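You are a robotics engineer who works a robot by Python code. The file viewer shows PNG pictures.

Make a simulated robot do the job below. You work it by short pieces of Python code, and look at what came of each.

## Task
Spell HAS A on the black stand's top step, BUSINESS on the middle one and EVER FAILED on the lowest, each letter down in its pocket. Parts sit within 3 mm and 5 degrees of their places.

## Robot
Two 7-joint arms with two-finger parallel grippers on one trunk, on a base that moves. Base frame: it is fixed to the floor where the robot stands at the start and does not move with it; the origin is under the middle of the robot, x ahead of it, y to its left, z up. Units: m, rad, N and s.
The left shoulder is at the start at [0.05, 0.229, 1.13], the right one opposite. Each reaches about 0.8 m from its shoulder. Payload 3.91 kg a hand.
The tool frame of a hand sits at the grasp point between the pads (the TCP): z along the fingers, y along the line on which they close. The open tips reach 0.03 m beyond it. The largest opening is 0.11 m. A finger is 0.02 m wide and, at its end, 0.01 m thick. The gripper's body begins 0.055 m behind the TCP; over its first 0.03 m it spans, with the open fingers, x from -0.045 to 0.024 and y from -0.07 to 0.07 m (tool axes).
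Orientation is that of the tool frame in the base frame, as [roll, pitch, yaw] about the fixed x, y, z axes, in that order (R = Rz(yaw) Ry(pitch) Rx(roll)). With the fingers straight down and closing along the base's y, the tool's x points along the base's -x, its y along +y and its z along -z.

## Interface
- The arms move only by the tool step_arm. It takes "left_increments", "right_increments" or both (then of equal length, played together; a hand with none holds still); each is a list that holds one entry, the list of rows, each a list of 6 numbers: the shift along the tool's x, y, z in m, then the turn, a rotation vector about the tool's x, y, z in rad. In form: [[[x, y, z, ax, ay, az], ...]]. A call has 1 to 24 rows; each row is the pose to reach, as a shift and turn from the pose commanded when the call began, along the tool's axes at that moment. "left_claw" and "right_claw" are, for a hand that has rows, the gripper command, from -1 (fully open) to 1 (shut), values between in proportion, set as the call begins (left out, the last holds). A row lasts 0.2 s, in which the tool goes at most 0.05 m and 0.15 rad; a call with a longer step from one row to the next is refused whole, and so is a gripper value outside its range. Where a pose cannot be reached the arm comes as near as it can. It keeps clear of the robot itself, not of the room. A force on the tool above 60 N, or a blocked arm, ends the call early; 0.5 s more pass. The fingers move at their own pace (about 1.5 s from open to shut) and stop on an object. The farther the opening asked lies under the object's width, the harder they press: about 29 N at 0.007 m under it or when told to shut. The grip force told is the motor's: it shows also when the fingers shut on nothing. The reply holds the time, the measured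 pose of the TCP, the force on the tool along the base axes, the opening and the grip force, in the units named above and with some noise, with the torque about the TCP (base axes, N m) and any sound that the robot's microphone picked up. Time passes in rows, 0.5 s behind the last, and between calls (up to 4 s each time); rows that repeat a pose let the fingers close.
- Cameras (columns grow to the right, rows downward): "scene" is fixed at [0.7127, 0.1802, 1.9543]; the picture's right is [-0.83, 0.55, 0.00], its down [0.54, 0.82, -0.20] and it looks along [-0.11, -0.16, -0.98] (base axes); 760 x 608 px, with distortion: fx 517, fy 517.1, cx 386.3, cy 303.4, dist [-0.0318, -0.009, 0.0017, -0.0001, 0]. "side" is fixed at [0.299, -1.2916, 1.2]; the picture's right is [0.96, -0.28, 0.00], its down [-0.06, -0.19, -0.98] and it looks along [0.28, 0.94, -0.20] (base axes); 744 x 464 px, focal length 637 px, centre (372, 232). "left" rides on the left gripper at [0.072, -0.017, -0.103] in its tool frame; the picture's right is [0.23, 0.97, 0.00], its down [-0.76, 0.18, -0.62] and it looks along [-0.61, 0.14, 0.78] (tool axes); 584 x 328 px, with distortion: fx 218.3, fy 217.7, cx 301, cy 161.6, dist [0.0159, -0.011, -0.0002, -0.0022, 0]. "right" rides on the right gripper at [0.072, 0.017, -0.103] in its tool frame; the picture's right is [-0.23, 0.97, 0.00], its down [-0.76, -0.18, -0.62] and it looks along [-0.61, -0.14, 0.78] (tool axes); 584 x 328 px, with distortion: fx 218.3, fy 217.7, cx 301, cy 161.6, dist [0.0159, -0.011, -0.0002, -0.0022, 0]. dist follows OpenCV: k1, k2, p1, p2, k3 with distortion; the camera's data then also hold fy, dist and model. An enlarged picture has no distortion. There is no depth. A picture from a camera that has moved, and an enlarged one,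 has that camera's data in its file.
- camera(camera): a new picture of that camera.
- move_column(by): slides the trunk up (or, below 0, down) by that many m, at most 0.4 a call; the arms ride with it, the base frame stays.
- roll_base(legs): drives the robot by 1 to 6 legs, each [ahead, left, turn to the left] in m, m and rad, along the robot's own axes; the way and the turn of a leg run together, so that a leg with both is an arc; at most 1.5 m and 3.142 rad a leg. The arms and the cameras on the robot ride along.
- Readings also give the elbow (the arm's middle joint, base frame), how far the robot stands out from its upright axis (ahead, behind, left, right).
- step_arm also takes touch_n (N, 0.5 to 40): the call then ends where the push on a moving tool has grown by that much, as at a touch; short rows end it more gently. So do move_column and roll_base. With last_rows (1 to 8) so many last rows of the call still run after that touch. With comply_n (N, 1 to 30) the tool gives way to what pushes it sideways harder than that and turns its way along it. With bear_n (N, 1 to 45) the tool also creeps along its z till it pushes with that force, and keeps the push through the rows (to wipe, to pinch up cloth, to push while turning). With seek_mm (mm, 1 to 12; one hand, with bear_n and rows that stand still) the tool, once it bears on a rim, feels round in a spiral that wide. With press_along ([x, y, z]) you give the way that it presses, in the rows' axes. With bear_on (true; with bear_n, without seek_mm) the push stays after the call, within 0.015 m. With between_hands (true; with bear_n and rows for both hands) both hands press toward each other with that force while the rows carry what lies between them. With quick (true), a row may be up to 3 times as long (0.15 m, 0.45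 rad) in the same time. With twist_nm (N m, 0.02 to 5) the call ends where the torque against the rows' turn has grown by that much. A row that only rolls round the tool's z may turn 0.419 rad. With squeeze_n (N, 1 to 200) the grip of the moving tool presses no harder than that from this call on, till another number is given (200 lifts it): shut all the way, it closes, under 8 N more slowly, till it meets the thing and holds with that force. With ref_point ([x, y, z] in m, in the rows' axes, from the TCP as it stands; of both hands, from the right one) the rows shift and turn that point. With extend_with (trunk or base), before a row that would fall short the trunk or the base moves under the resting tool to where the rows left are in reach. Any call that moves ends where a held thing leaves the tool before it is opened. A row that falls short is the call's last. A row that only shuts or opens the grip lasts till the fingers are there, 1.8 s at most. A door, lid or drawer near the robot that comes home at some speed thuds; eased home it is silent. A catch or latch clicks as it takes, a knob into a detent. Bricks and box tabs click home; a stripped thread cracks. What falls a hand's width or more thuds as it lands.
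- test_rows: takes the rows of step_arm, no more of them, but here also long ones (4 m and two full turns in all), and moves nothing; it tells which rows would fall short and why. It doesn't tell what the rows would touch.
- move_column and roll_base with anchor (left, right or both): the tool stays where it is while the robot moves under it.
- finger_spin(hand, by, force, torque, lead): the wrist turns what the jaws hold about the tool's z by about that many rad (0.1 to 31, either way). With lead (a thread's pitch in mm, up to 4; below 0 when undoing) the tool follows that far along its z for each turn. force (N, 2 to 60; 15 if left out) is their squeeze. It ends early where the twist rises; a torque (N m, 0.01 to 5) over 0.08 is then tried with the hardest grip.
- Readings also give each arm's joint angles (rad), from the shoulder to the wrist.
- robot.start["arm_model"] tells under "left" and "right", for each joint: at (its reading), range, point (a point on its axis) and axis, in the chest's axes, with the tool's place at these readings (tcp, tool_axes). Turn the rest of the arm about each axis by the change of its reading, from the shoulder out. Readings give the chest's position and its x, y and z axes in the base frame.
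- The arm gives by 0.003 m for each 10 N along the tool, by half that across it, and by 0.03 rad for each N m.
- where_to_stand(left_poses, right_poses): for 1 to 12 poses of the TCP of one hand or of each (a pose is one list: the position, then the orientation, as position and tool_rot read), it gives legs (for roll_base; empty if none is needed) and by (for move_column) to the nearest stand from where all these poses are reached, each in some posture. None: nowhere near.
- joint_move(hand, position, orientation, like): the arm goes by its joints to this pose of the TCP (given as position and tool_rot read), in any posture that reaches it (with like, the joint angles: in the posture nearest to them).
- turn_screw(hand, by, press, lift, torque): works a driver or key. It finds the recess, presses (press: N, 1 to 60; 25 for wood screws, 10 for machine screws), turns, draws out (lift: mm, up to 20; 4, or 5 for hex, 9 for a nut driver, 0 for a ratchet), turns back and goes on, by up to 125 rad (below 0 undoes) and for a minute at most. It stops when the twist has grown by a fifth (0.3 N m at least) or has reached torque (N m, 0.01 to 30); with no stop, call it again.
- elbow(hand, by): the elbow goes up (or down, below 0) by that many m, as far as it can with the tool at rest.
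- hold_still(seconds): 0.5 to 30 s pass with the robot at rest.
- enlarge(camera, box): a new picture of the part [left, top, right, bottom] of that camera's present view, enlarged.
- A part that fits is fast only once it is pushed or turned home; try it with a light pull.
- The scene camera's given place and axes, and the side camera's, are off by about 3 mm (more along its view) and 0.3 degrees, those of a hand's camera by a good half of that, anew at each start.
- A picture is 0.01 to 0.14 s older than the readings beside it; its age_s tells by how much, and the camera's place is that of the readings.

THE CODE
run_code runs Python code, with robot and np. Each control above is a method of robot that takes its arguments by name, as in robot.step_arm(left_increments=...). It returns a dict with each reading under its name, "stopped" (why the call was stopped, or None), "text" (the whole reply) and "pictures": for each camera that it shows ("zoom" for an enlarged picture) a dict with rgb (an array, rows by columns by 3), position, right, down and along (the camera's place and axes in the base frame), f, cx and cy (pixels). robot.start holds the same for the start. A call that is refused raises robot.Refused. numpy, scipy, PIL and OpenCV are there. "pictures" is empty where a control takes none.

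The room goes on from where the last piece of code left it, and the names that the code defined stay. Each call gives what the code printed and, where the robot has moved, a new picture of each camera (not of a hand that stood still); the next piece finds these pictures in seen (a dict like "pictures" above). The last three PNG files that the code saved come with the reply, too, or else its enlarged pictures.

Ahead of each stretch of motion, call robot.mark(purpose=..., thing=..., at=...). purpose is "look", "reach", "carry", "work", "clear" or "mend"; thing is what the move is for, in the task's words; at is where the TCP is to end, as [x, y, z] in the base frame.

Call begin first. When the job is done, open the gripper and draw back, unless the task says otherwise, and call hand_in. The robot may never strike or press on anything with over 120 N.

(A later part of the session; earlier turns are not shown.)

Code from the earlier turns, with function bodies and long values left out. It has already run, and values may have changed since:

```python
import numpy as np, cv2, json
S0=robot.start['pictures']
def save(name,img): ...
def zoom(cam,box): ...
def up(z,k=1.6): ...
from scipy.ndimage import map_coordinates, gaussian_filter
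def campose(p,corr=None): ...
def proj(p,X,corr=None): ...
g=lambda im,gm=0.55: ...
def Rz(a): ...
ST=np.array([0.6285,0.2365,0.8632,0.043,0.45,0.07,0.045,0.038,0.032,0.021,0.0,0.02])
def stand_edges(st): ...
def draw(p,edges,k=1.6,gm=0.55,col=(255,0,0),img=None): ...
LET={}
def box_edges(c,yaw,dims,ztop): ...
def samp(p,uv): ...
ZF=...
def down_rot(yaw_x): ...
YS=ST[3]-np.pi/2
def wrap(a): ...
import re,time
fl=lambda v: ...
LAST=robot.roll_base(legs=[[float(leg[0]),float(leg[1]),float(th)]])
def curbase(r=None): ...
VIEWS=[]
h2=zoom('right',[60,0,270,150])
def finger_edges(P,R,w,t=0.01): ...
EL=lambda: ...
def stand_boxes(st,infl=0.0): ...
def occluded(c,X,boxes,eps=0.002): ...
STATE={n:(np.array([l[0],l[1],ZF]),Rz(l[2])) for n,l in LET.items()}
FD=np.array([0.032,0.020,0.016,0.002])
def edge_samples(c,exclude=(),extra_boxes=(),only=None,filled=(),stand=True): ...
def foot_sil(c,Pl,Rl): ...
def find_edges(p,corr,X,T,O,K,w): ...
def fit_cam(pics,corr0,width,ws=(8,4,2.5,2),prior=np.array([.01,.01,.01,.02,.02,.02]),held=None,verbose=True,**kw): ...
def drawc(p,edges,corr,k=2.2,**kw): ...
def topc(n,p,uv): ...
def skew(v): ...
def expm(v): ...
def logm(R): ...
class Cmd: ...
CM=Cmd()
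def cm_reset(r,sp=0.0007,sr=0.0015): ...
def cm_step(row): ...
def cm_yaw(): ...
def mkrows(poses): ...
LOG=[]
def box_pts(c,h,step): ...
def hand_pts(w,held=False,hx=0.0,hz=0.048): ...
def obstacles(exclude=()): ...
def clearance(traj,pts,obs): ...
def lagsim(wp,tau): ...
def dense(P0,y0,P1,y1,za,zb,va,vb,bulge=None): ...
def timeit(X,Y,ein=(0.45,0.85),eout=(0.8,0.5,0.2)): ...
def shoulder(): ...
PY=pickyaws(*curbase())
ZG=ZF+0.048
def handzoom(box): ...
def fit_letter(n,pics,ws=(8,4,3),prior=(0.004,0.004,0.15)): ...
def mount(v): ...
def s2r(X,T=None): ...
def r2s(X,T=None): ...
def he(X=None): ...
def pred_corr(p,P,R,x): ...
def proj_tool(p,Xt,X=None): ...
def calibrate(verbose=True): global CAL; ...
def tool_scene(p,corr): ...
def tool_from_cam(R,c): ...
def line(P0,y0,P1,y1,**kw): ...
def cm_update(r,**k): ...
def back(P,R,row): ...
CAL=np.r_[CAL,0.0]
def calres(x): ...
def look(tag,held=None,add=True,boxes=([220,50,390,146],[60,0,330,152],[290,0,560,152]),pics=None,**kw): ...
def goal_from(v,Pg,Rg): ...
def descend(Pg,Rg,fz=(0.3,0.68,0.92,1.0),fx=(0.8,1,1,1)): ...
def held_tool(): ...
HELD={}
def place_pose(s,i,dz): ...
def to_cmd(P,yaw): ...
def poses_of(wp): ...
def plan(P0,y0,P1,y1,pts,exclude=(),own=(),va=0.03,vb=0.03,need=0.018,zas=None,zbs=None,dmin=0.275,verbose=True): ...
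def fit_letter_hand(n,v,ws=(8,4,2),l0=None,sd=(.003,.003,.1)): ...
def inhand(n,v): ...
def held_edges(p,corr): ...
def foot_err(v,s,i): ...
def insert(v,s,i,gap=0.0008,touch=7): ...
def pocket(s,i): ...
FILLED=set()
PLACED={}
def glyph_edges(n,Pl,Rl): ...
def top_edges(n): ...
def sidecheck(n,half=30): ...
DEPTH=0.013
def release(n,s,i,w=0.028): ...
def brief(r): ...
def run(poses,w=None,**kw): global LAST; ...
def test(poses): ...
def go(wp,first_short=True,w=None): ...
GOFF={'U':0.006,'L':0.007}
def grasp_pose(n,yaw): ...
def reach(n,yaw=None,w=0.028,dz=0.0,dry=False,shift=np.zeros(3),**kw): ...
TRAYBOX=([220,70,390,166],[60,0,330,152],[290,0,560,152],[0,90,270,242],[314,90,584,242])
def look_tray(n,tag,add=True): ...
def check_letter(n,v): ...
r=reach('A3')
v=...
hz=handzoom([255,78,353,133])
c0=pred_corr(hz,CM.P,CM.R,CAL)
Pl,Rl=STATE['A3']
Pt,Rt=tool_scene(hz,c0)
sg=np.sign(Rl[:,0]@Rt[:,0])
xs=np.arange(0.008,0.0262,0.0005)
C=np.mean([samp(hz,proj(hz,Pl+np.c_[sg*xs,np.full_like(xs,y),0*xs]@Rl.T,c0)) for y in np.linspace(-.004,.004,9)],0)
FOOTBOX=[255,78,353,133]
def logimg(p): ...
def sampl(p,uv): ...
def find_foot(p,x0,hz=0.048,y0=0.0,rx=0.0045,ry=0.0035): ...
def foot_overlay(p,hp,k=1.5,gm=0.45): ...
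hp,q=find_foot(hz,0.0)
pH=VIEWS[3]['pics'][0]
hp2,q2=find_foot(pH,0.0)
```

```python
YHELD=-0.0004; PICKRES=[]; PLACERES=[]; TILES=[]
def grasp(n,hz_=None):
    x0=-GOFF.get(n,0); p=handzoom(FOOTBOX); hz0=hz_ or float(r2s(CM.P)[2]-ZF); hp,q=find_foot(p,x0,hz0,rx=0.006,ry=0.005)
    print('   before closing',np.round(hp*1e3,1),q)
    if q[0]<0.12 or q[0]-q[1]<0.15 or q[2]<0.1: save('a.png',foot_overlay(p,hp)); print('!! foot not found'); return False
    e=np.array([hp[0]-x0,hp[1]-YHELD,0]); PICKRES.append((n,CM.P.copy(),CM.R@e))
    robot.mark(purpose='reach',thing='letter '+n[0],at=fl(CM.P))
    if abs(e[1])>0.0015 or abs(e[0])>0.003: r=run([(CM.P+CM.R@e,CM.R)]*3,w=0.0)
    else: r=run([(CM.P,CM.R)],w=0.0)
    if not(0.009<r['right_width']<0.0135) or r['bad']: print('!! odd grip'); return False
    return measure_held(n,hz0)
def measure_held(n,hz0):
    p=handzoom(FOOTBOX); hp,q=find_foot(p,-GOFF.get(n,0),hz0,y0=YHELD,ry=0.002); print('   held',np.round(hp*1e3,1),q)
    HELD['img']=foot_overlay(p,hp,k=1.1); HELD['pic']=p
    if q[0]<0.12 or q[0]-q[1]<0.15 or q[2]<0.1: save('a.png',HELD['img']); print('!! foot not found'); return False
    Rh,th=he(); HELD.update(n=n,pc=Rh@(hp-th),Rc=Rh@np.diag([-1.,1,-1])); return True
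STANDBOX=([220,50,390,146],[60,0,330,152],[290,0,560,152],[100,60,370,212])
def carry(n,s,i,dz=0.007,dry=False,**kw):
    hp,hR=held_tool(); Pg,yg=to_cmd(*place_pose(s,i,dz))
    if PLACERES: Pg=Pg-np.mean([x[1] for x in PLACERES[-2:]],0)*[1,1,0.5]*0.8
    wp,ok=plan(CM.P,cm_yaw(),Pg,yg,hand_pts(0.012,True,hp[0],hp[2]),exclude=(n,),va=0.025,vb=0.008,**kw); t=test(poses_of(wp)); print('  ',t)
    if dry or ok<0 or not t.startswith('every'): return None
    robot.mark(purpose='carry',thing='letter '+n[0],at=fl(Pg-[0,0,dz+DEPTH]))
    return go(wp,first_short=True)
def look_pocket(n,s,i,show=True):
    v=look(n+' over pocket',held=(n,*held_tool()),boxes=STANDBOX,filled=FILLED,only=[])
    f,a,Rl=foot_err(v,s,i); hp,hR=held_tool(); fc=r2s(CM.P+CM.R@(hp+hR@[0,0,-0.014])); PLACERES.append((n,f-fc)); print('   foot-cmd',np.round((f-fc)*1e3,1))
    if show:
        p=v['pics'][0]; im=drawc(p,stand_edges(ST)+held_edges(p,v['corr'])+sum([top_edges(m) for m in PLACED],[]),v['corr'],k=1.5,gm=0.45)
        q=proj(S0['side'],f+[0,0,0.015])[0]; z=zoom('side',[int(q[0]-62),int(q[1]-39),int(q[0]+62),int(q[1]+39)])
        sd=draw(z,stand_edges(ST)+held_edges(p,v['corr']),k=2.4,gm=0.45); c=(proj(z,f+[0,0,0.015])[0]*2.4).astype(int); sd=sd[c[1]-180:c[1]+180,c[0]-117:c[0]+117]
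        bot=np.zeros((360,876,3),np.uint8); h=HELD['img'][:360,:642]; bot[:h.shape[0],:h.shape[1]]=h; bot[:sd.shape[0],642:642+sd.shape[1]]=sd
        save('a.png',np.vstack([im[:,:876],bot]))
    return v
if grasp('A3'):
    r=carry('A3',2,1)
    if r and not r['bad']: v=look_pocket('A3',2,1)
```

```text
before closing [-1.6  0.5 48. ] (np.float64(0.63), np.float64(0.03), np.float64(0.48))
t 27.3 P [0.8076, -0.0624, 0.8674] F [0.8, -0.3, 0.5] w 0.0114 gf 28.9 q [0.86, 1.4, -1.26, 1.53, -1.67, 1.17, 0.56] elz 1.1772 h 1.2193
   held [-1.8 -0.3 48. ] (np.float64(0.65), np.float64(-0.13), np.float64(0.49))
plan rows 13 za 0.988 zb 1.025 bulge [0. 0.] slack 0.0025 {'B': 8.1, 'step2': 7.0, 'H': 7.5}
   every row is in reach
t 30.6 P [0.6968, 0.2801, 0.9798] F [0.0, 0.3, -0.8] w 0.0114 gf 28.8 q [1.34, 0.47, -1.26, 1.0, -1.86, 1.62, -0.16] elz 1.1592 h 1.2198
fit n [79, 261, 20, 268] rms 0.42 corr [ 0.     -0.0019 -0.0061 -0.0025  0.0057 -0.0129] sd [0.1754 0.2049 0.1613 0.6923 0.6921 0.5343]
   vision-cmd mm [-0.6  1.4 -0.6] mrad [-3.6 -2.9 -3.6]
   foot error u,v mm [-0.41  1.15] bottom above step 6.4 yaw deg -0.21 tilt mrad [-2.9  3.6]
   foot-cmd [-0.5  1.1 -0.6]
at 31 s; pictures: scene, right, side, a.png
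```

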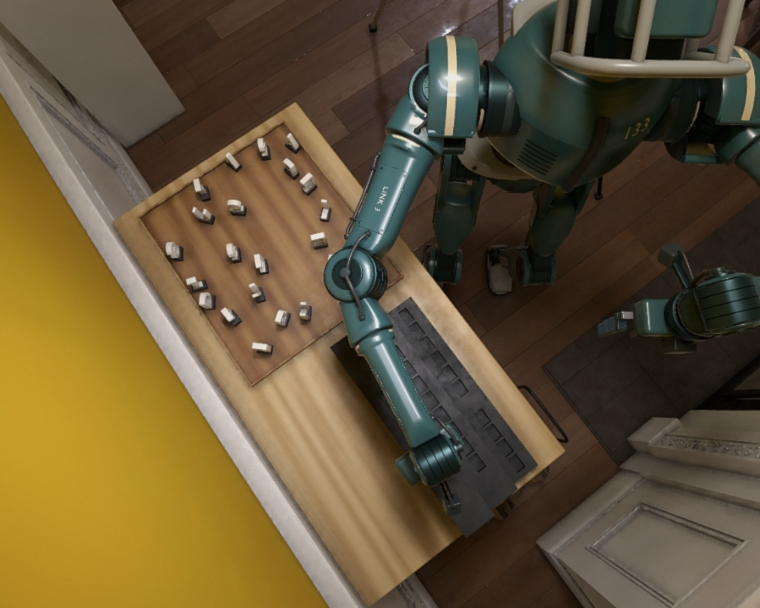

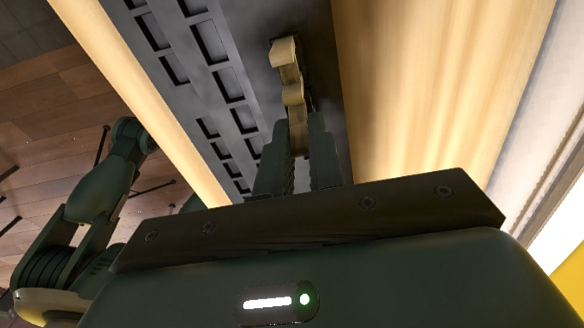

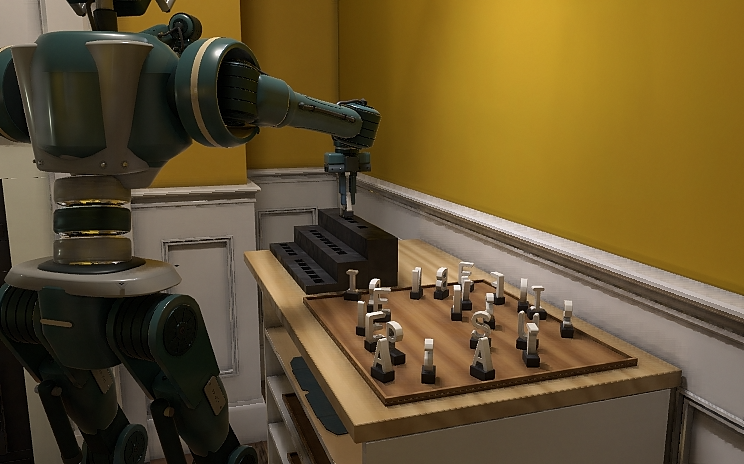

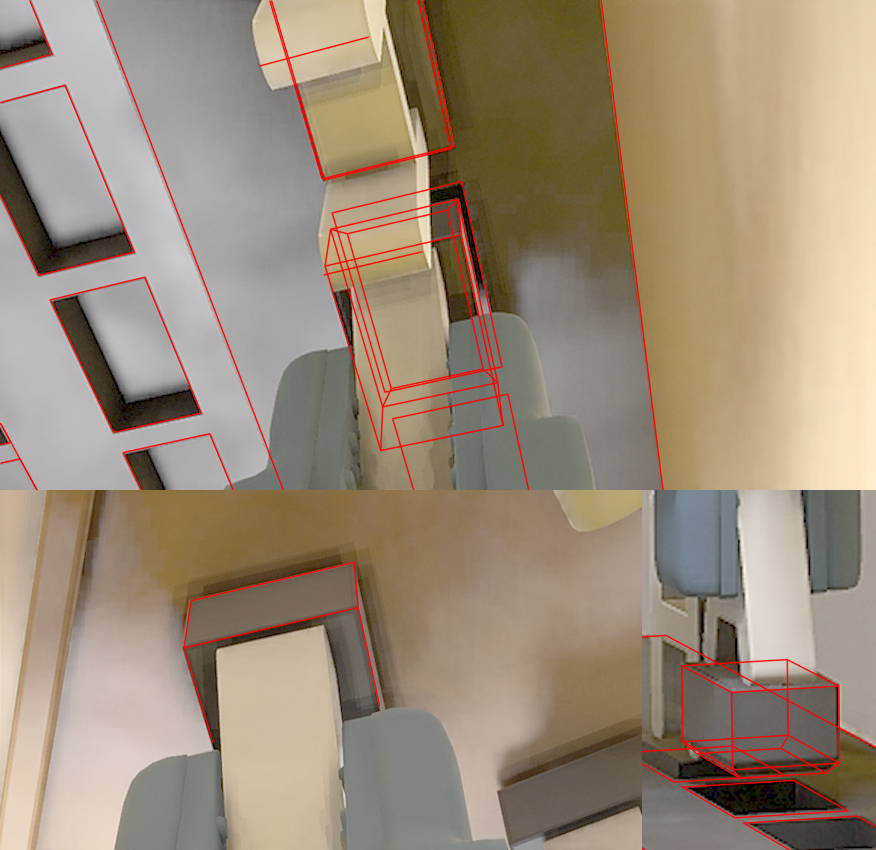

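```python
INSLOG=[]
def insert(v,n,s,i,gap=0.0004,touch=15,bias=(0,0)):
    f,a,Rl=foot_err(v,s,i); Q=expm(CAL[3:6]); P0=CM.P.copy()
    d=Q@(pocket(s,i)+Rz(ST[3])@[bias[0],bias[1],0]+[0,0,0.002-DEPTH+gap]-f); h=(f-pocket(s,i))[2]-0.002; D=-d[2]
    z1=max(0.0,h-0.004); z2=max(z1,h-0.0005); a=a if abs(a)>0.006 else 0
    poses=[(CM.P+[d[0],d[1],-z],Rz(-a)@CM.R) for z in [z1,z2,h+0.0025,h+0.0075,D]]
    r=run(poses,touch_n=touch)
    v2=look(n+' in',held=(n,*held_tool()),add=False,boxes=STANDBOX,filled=FILLED,only=[],**({'verbose':False}))
    f2,a2,_=foot_err(v2,s,i); dep=0.002-(f2-pocket(s,i))[2]
    if r['stopped']: CM.P=CM.P+[0,0,(f2-f)[2]-d[2]]
    INSLOG.append((n,Rz(ST[3]).T@(f-pocket(s,i)),Rz(ST[3]).T@(f2-pocket(s,i)),r['right_wrist_force'],bias))
    return r,dep,v2
r,dep,v2=insert(v,'A3',2,1)
if not r['stopped'] and dep>0.0105:
    release('A3',2,1); save('b.png',sidecheck('A3'))
    reach('S3',dry=True)
```

```text
foot error u,v mm [-0.41  1.15] bottom above step 6.4 yaw deg -0.21 tilt mrad [-2.9  3.6]
t 32.0 P [0.6973, 0.2794, 0.9608] F [-0.4, -0.2, 0.0] w 0.0114 gf 28.9 q [1.31, 0.46, -1.27, 0.99, -1.87, 1.59, -0.17] elz 1.1521 h 1.2198
   vision-cmd mm [-0.4  1.3 -0.5] mrad [-5.6 -2.4  4.6]
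   foot error u,v mm [ 0.16 -0.17] bottom above step -12.5 yaw deg 0.26 tilt mrad [-2.4  5.6]
t 32.8 P [0.6973, 0.2794, 0.9608] F [-0.4, -0.1, 0.5] w 0.0278 gf 0.1 q [1.31, 0.46, -1.27, 0.98, -1.87, 1.59, -0.17] elz 1.1521 h 1.2198
plan rows 31 za 1.028 zb 0.977 bulge [0. 0.] slack 0.0001 {'H': 14.7, 'A3': 6.2, 'S3': 5.6}
   every row is in reach
at 33 s; pictures: scene, right, side, b.png
```

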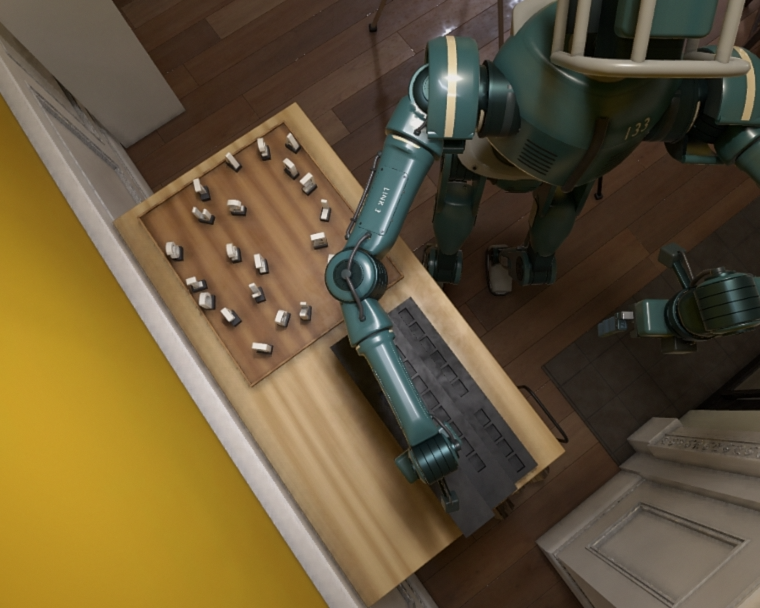

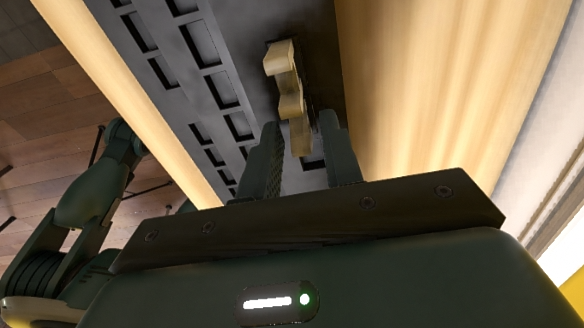

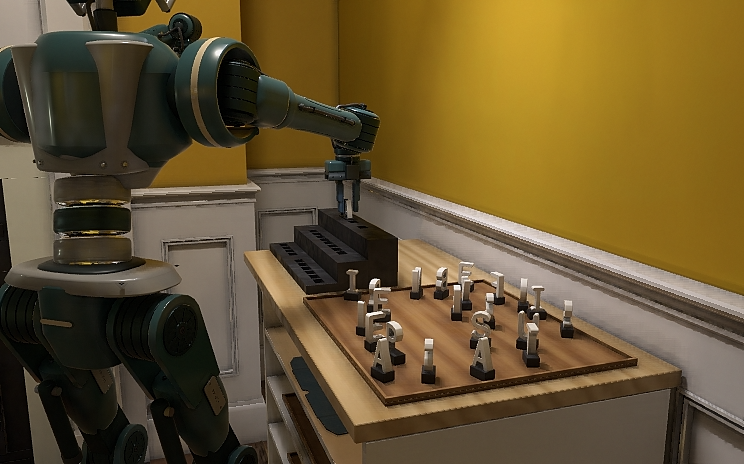

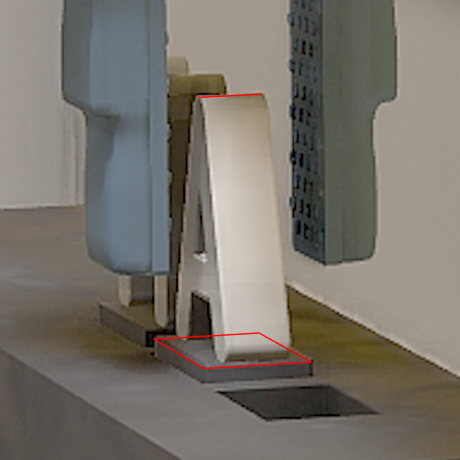

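```python
zw=zoom('scene',[90,180,290,340]); zw2=zoom('side',[520,200,744,340])
# wall direction from the table's back edge
a=np.array([1.0156,-0.5339]); b=np.array([0.9632,0.4924]); dW=(b-a)/np.linalg.norm(b-a); nW=np.array([dW[1],-dW[0]])
def wl(off,z): return (np.r_[a+nW*off+dW*0.0,z],np.r_[a+nW*off+dW*0.7,z])
im=draw(zw,[wl(o,0.95) for o in (0,0.02,0.04,0.06)]); save('a.png',im)
im=draw(zw2,[wl(0.02,z) for z in (0.80,0.85,0.9,0.95)]); save('b.png',im)
```

```text
at 33 s; pictures: a.png, b.png
```

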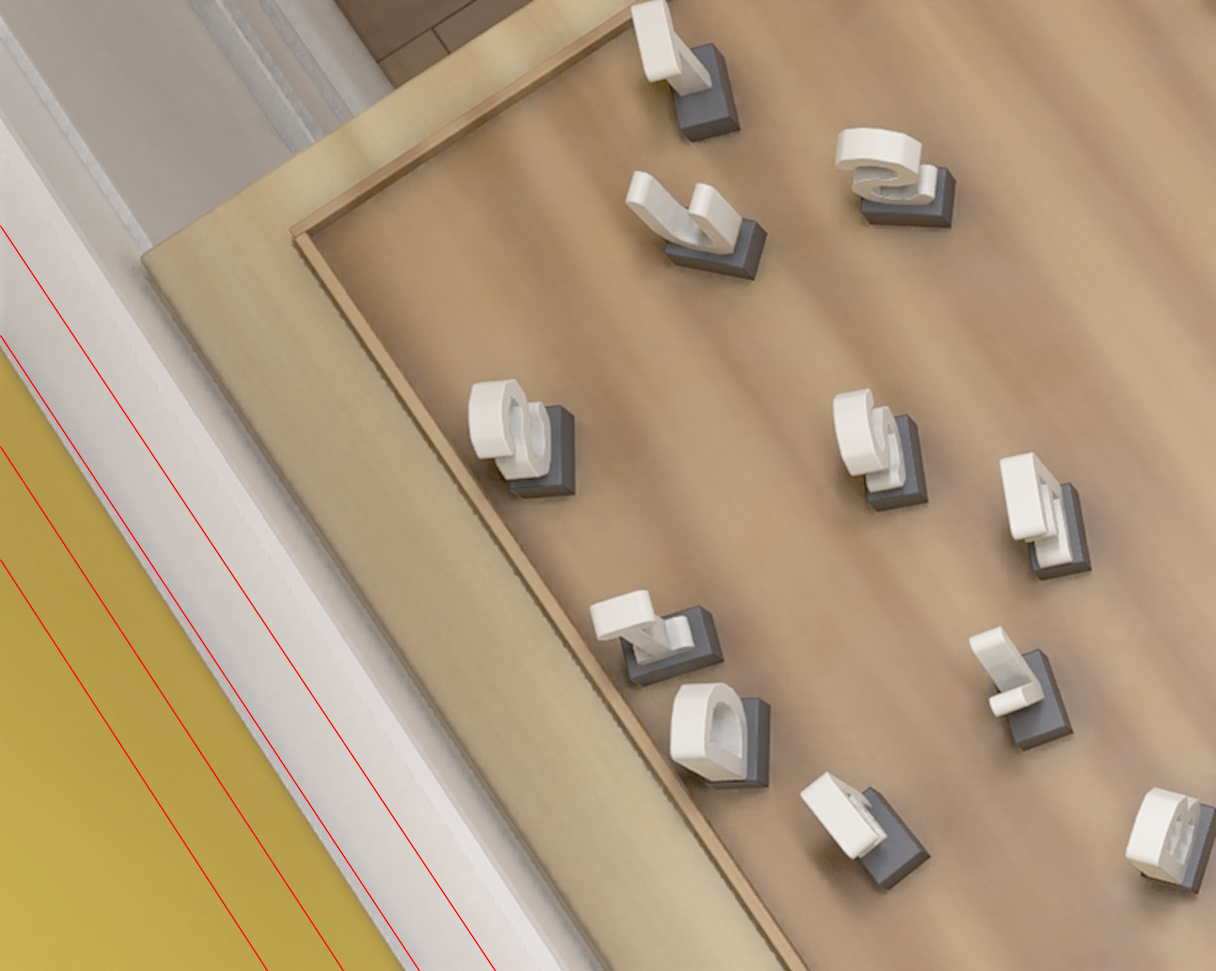

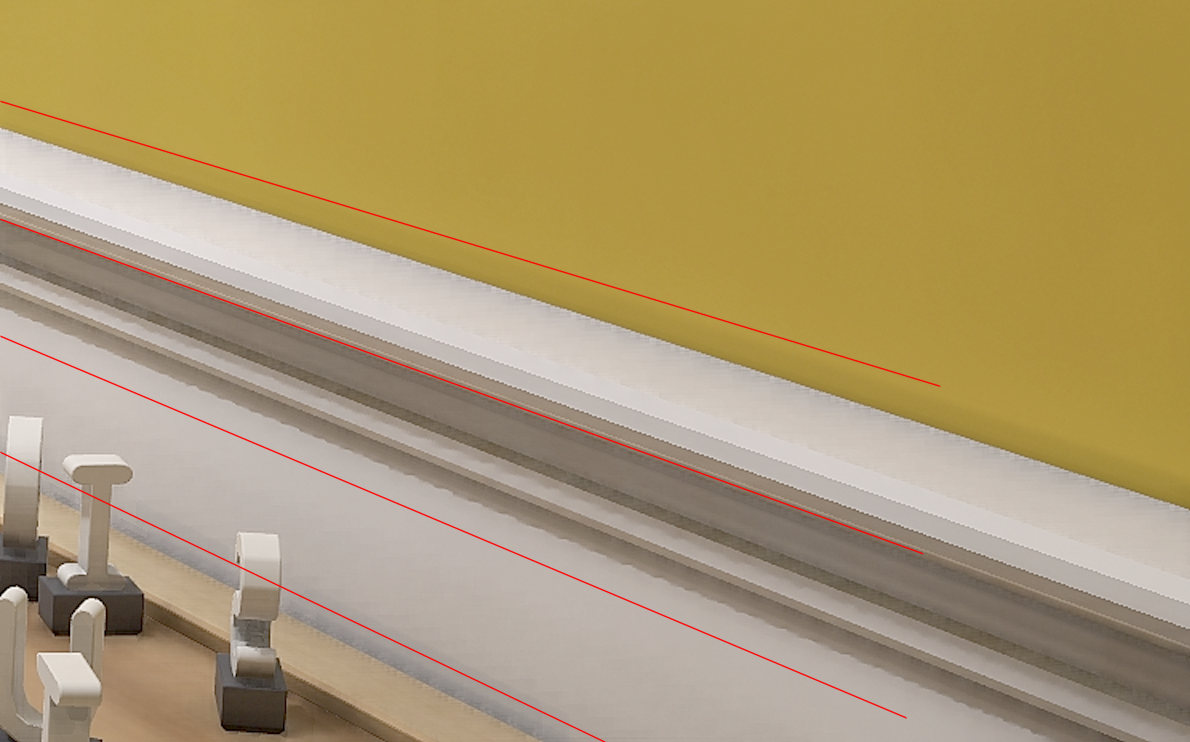

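```python
zg=zoom('side',[290,140,414,218]); Pt,Rt=v2['tool']
def tbox(Pt,Rt,x0,x1,y0,y1,z0,z1):
    V=[Pt+Rt@[a,b,c] for a in(x0,x1) for b in(y0,y1) for c in(z0,z1)]
    return [(V[i],V[j]) for i in range(8) for j in range(i) if bin(i^j).count('1')==1]
save('a.png',draw(zg,tbox(Pt,Rt,-.024,.024,-.06,.06,-.055,-.075)))
def rail(off,z): return (np.r_[a+nW*off+dW*0.0,z],np.r_[a+nW*off+dW*0.7,z])
a=np.array([1.0156,-0.5339])
E=[rail(-0.009,0.92),rail(0.028,0.932)]
im1=drawc(h2,E,VIEWS[0]['corr'],k=1.5); im2=draw(zw,E,k=876/760)[250:]; im3=draw(zw2,E,k=876/744)[:400]
save('b.png',np.vstack([im1,im2[:,:876],im3[:,:876]]))
```

```text
at 33 s; pictures: a.png, b.png
```

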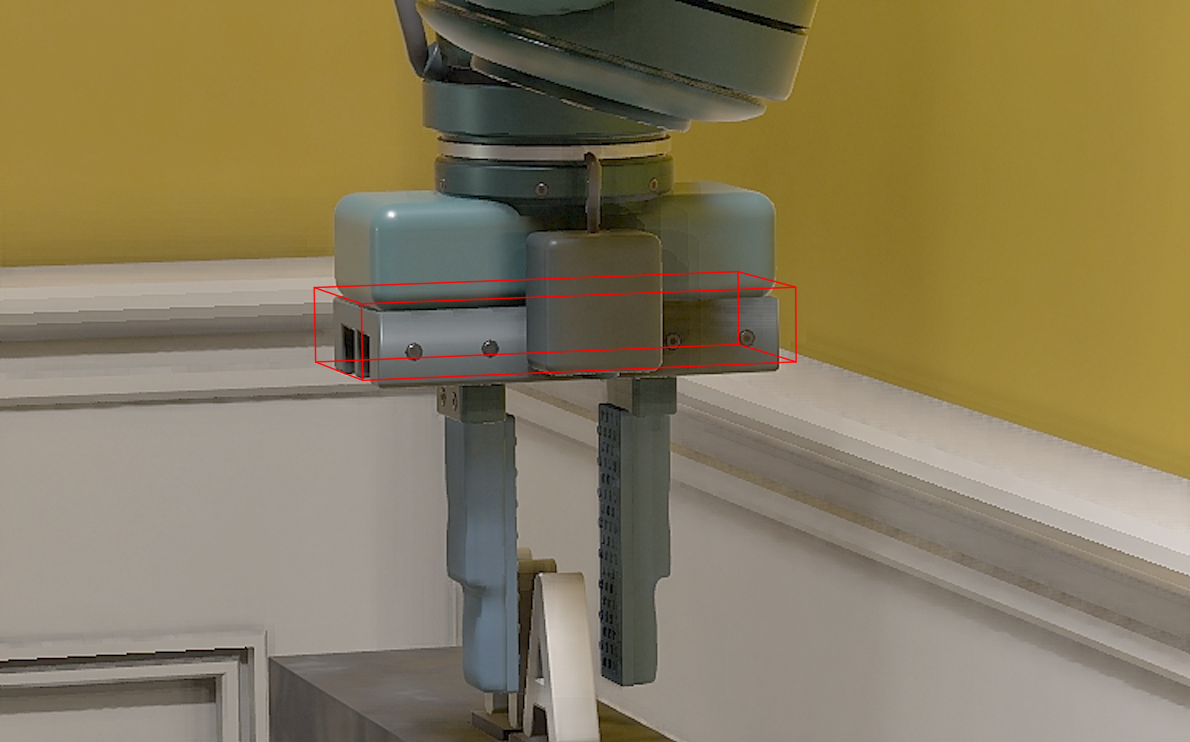

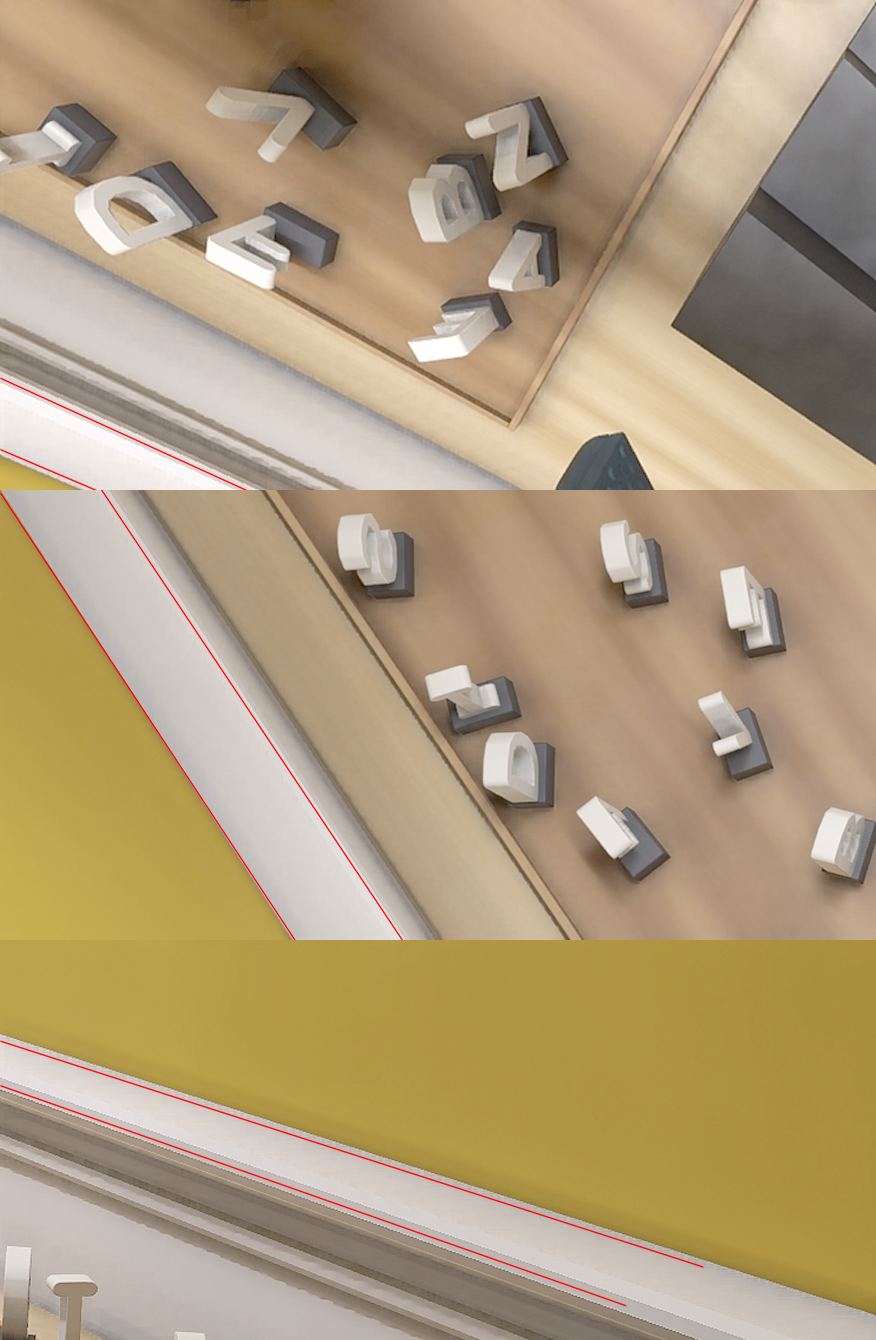

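```python
def hand_boxes(P,R,w,infl=0.0):
    B=[]
    def add(c,h): B.append((P+R@np.array(c,float),R,np.array(h,float)+infl))
    for s in(-1,1):
        add([0,s*(w/2+.005),0.0165],[.0105,.005,.0145]); add([0,s*(w/2+.0075),-0.021],[.0105,.0075,.023]); add([0,s*(w/2+.009),-0.049],[.012,.009,.006])
    add([0,0,-0.083],[.0245,.057,.030]); add([-0.033,0,-0.077],[.012,.022,.021]); add([0.079,0.019,-0.112],[.019,.019,.019])
    return B
RW=np.array([[nW[0],dW[0],0],[nW[1],dW[1],0],[0,0,1.]]); aW=np.array([1.0156,-0.5339])
WALL=[('rail',np.r_[aW+nW*0.039+dW*0.5,0.905],RW,np.array([0.05,0.6,0.029])),('wall',np.r_[aW+nW*0.077+dW*0.5,1.2],RW,np.array([0.05,0.6,0.3]))]
def obstacles(exclude=()):
    B=[]
    for n,(Pl,Rl) in STATE.items():
        if n in exclude: continue
        B+=[(n,Pl+Rl@[0,0,-.008],Rl,np.array([.016,.01,.008])),(n,Pl+Rl@[0,0,.02325],Rl,np.array([.0105 if n[0]=='I' else .0155,.006,.02325]))]
    return B+[(f'step{k}',*b) for k,b in enumerate(stand_boxes(ST))]+WALL
def fetch(n,s,i,**kw):
    global v
    r=reach(n,**kw)
    if not r or r['bad']: return False
    if not grasp(n): return False
    r=carry(n,s,i)
    if not r or r['bad']: return False
    v=look_pocket(n,s,i); return True
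def seat(n,s,i,**kw):
    global v2
    r,dep,v2=insert(v,n,s,i,**kw)
    if r['bad'] or dep<0.0105: print('!! not seated',dep); return False
    release(n,s,i); save('b.png',sidecheck(n)); return True
fetch('S3',2,0)
```

```text
plan rows 31 za 1.028 zb 0.977 bulge [0. 0.] slack 0.0001 {'H': 14.3, 'A3': 5.9, 'rail': 12.5, 'S3': 5.6}
   every row is in reach
   cut 24 7
t 38.2 P [0.8911, -0.2836, 0.9835] F [-0.5, -0.2, -0.1] w 0.0278 gf 0.0 q [0.92, 1.79, -1.28, 1.23, -1.32, 1.29, 2.0] elz 1.2498 h 1.2173
t 39.9 P [0.9234, -0.3765, 0.8653] F [-0.1, 0.0, 0.3] w 0.0278 gf 0.1 q [0.71, 1.47, -1.56, 0.54, -0.84, 1.1, 1.93] elz 1.1779 h 1.2173
   before closing [-2.1  1.3 48. ] (np.float64(0.49), np.float64(0.02), np.float64(0.48))
t 40.6 P [0.9226, -0.3731, 0.8663] F [0.0, -1.0, -0.6] w 0.0119 gf 29.6 q [0.72, 1.48, -1.56, 0.56, -0.85, 1.1, 1.94] elz 1.1804 h 1.2173
   held [-0.5 -0.4 48. ] (np.float64(0.5), np.float64(-0.07), np.float64(0.46))
plan rows 30 za 0.942 zb 1.025 bulge [0. 0.] slack 0.0015 {'I2': 19.5, 'rail': 12.9, 'step2': 7.3, 'A3': 8.4}
   every row is in reach
   cut 6 24
t 42.3 P [0.8851, -0.2716, 0.9542] F [0.3, 0.1, -0.5] w 0.0119 gf 29.0 q [0.95, 1.76, -1.36, 1.26, -1.33, 1.22, 1.95] elz 1.2453 h 1.2176
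t 47.5 P [0.6989, 0.24, 0.9793] F [0.7, 0.0, -0.1] w 0.0119 gf 28.8 q [1.31, 0.62, -1.27, 1.21, -1.82, 1.63, -0.1] elz 1.156 h 1.2189
fit n [78, 264, 20, 274] rms 0.48 corr [-0.0014 -0.0007 -0.0058 -0.0036 -0.0014 -0.006 ] sd [0.177  0.2101 0.1558 0.6987 0.698  0.5466]
   vision-cmd mm [-0.   2.2 -1.1] mrad [-1.8 -0.   0.3]
   foot error u,v mm [0.41 1.2 ] bottom above step 6.2 yaw deg 0.02 tilt mrad [-0.   1.8]
   foot-cmd [-0.   2.1 -1.1]
at 47 s; pictures: scene, right, side, a.png
```

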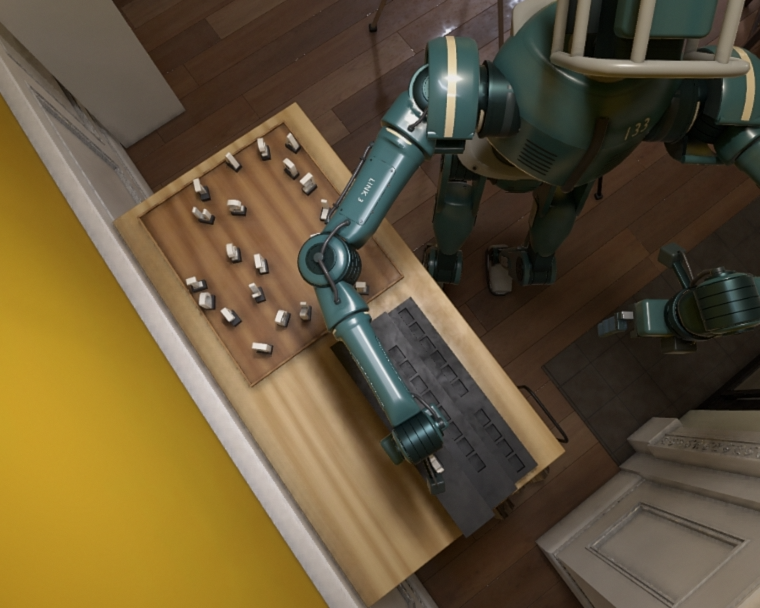

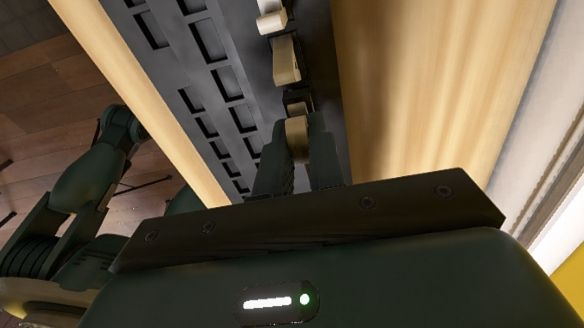

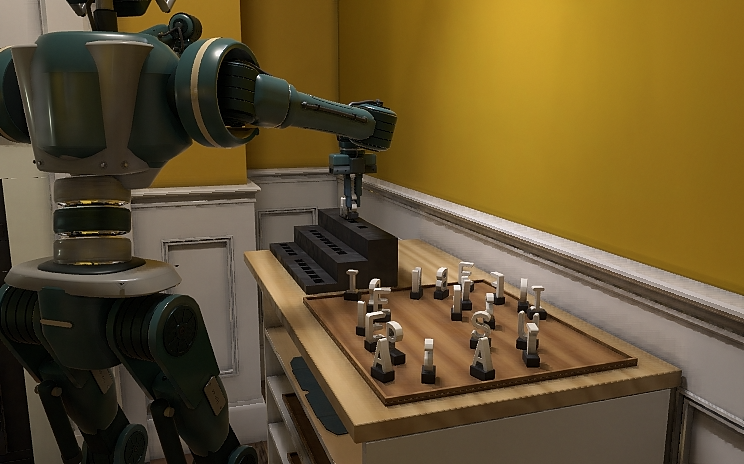

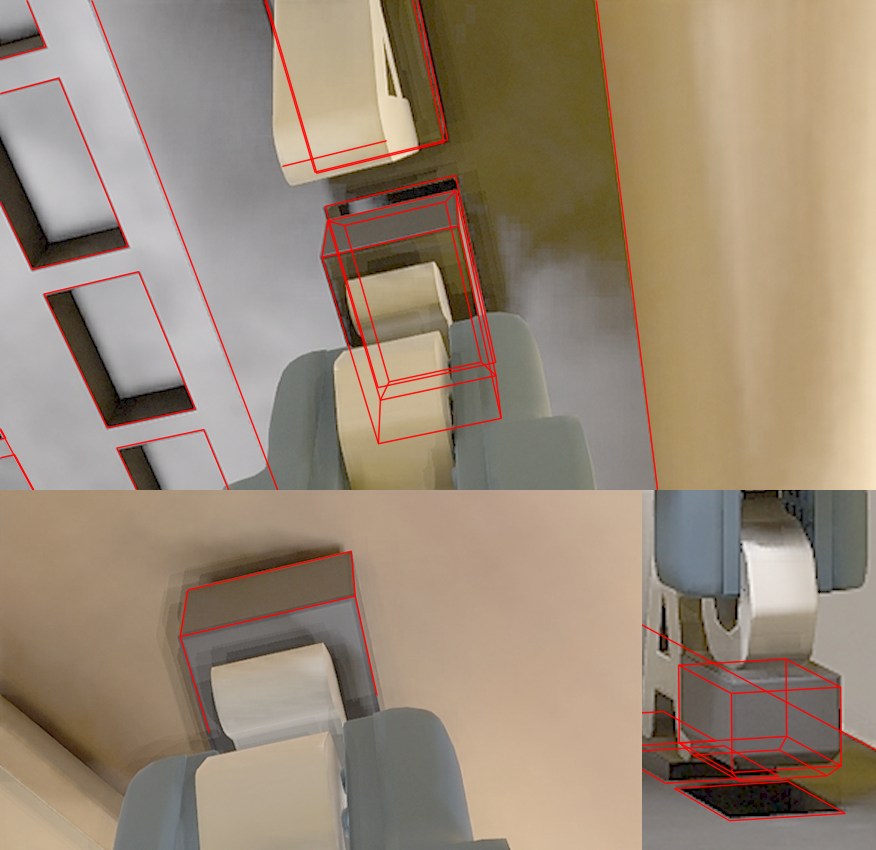

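```python
def held_scene(v):
    R,c=campose(v['pics'][0],v['corr']); return c+R.T@HELD['pc'],R.T@HELD['Rc']
def side_foot(Pl,z=None,zlo=0.014):
    Rs=Rz(ST[3]); q=proj(S0['side'],Pl)[0]; z=z or zoom('side',[int(q[0]-62),int(q[1]-39),int(q[0]+62),int(q[1]+39)])
    def grad(L,d):
        W=lambda L:proj(z,L.reshape(-1,3)@Rs.T+Pl).reshape(*L.shape[:-1],2)
        return np.linalg.norm(np.clip(sampl(z,W(L+d))-sampl(z,W(L-d)),-.4,.4).mean(-2),axis=-1)
    dz=np.arange(-0.004,0.004,0.0001); t=np.linspace(-0.007,0.007,21); d=np.array([0,0,0.0004])
    ln=lambda h:np.stack(np.broadcast_arrays(t[None],-0.016,dz[:,None]+h),-1)
    e1=grad(ln(-0.0003),d); e2=grad(ln(-zlo),d); inner=np.max([grad(ln(-h),d) for h in np.arange(0.002,0.0121,0.001)],0)
    sc_=np.sqrt(e1*e2)+0.3*e2-1.5*inner; k=np.argmax(sc_); far=np.abs(dz-dz[k])>0.001
    du=np.arange(-0.002,0.002,0.0001); hh=np.linspace(-0.012,-0.002,15)+dz[k]; d=np.array([0.0004,0,0])
    e=sum(grad(np.stack(np.broadcast_arrays(du[:,None]+a,b,hh[None]),-1),d) for a,b in((0.01,-0.016),(-0.01,0.016)))
    return dz[k],du[np.argmax(e)],(round(float(sc_[k]),2),round(float(sc_[far].max()),2)),z
def look_pocket(n,s,i,show=True,v=None):
    v=v or look(n+' over pocket',held=(n,*held_tool()),boxes=STANDBOX,filled=FILLED,only=[])
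    Pl,Rl=held_scene(v); dz,du,q,z=side_foot(Pl); print('   side: dz',round(dz*1e3,1),'du',round(du*1e3,1),q)
    if q[0]>0.08 and q[0]-q[1]>0.05:
        Rh,th=he(); hp,hR=held_tool(); e=hp+[0.016,0,0.008]; e2=th+(e-th)*(1-dz/(e[2]-th[2])); hp=hp+[e2[0]-e[0],0,e2[2]-e[2]]; HELD['pc']=Rh@(hp-th)
    else: print('   side fit unsure')
    f,a,Rl=foot_err(v,s,i); hp,hR=held_tool(); fc=r2s(CM.P+CM.R@(hp+hR@[0,0,-0.014])); PLACERES.append((n,f-fc)); print('   foot-cmd',np.round((f-fc)*1e3,1),'hp',np.round(hp*1e3,1))
    if show:
        p=v['pics'][0]; im=drawc(p,stand_edges(ST)+held_edges(p,v['corr'])[5:10]+held_edges(p,v['corr'])[15:20]+sum([top_edges(m) for m in PLACED],[]),v['corr'],k=1.5,gm=0.45)
        Pl,Rl=held_scene(v); Rs=Rz(ST[3]); c4=[Pl+Rs@x for x in([-.01,-.016,0],[.01,-.016,0],[.01,-.016,-.014],[-.01,-.016,-.014])]
        sd=draw(z,[(c4[k],c4[(k+1)%4]) for k in range(4)]+[e for e in stand_edges(ST) if e[0].startswith(f'p{s}_{i}_')],k=2.4,gm=0.45); c=(proj(z,f+[0,0,0.015])[0]*2.4).astype(int); sd=sd[c[1]-180:c[1]+180,c[0]-117:c[0]+117]
        bot=np.zeros((360,876,3),np.uint8); h=HELD['img'][:360,:642]; bot[:h.shape[0],:h.shape[1]]=h; bot[:sd.shape[0],642:642+sd.shape[1]]=sd
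        save('a.png',np.vstack([im[:,:876],bot]))
    return v
PLACERES.pop(); v=look_pocket('S3',2,0,v=v)
```

```text
side: dz 2.6 du 0.3 (0.7, 0.02)
   foot error u,v mm [0.41 2.15] bottom above step 8.8 yaw deg 0.02 tilt mrad [-0.   1.8]
   foot-cmd [-0.   2.1 -1.1] hp [ 0.5 -0.3 45.4]
at 47 s; pictures: a.png
```

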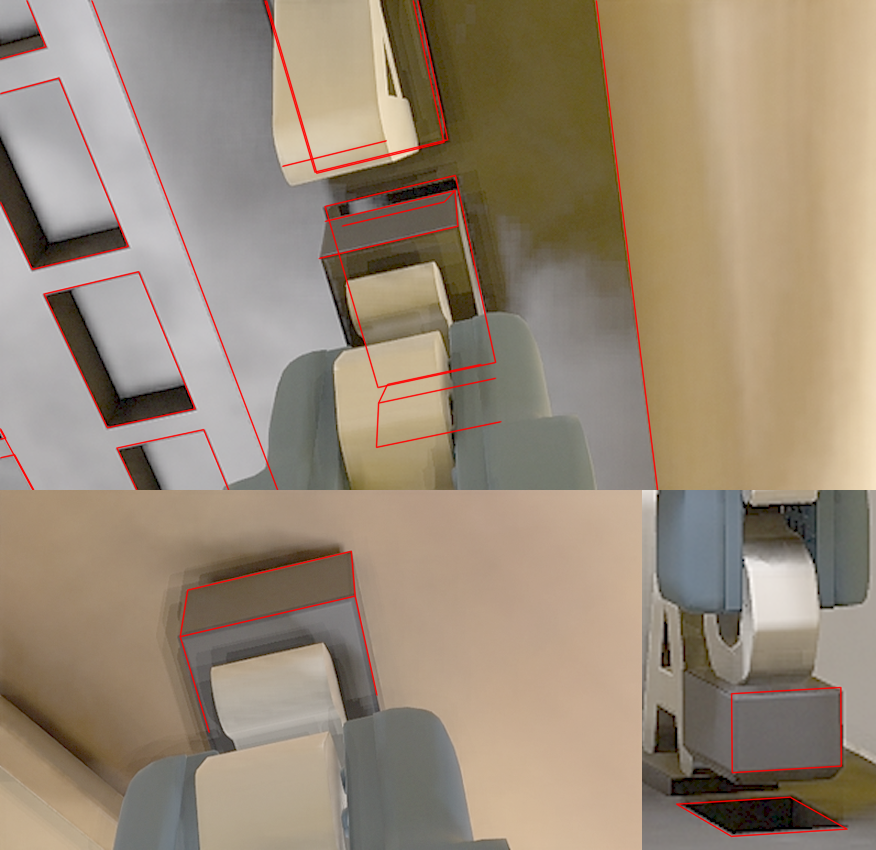

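```python
if seat('S3',2,0): fetch('A2',2,-2)
```

```text
foot error u,v mm [0.41 2.15] bottom above step 8.8 yaw deg 0.02 tilt mrad [-0.   1.8]
t 48.8 P [0.6981, 0.2367, 0.9584] F [1.8, 1.9, 0.4] w 0.0119 gf 29.6 q [1.27, 0.63, -1.28, 1.22, -1.83, 1.59, -0.09] elz 1.1474 h 1.2189
   vision-cmd mm [-0.5  1.4  0.8] mrad [ 1.3  1.1 -1.2]
   foot error u,v mm [-0.55 -0.62] bottom above step -10.7 yaw deg -0.07 tilt mrad [ 1.1 -1.3]
t 49.5 P [0.6972, 0.2376, 0.9585] F [-0.5, 0.1, 0.9] w 0.0281 gf 0.0 q [1.27, 0.63, -1.28, 1.22, -1.83, 1.59, -0.09] elz 1.1473 h 1.2189
plan rows 20 za 1.026 zb 0.962 bulge [0. 0.] slack 0.0008 {'S3': 7.7, 'A3': 17.4, 'step2': 18.9, 'A2': 6.3}
   every row is in reach
t 53.9 P [0.7026, -0.4925, 0.865] F [0.1, -0.4, 0.1] w 0.0281 gf 0.0 q [1.43, 2.33, -2.15, 1.47, -1.37, 0.91, -1.88] elz 1.2355 h 1.2172
   before closing [-1.6 -2.2 48. ] (np.float64(0.44), np.float64(0.01), np.float64(0.49))
t 54.5 P [0.7032, -0.4944, 0.8654] F [-0.3, 0.3, 0.3] w 0.0116 gf 29.1 q [1.43, 2.33, -2.15, 1.46, -1.37, 0.91, -1.89] elz 1.2367 h 1.2172
   held [-0.  -0.9 48. ] (np.float64(0.44), np.float64(-0.15), np.float64(0.49))
plan rows 18 za 0.927 zb 1.025 bulge [ 0. -0.] slack 0.0025 {'step2': 7.3}
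   every row is in reach
t 58.5 P [0.7039, 0.1606, 0.9797] F [0.7, 0.4, -0.5] w 0.0115 gf 29.2 q [1.29, 0.9, -1.31, 1.53, -1.75, 1.59, -0.04] elz 1.1663 h 1.2174
fit n [78, 292, 17, 289] rms 0.48 corr [-0.0006 -0.0009 -0.0078 -0.0024 -0.0025 -0.0055] sd [0.1725 0.2173 0.1556 0.715  0.6911 0.5494]
   vision-cmd mm [ 1.1  1.9 -0.6] mrad [ 0.8 -0.   2.3]
   side: dz 2.4 du 0.9 (0.49, -0.02)
   foot error u,v mm [1.28 1.43] bottom above step 9.1 yaw deg 0.13 tilt mrad [-0.  -0.8]
   foot-cmd [ 1.1  1.9 -0.6] hp [ 0.9 -0.9 45.6]
at 59 s; pictures: scene, right, side, b.png, a.png
```

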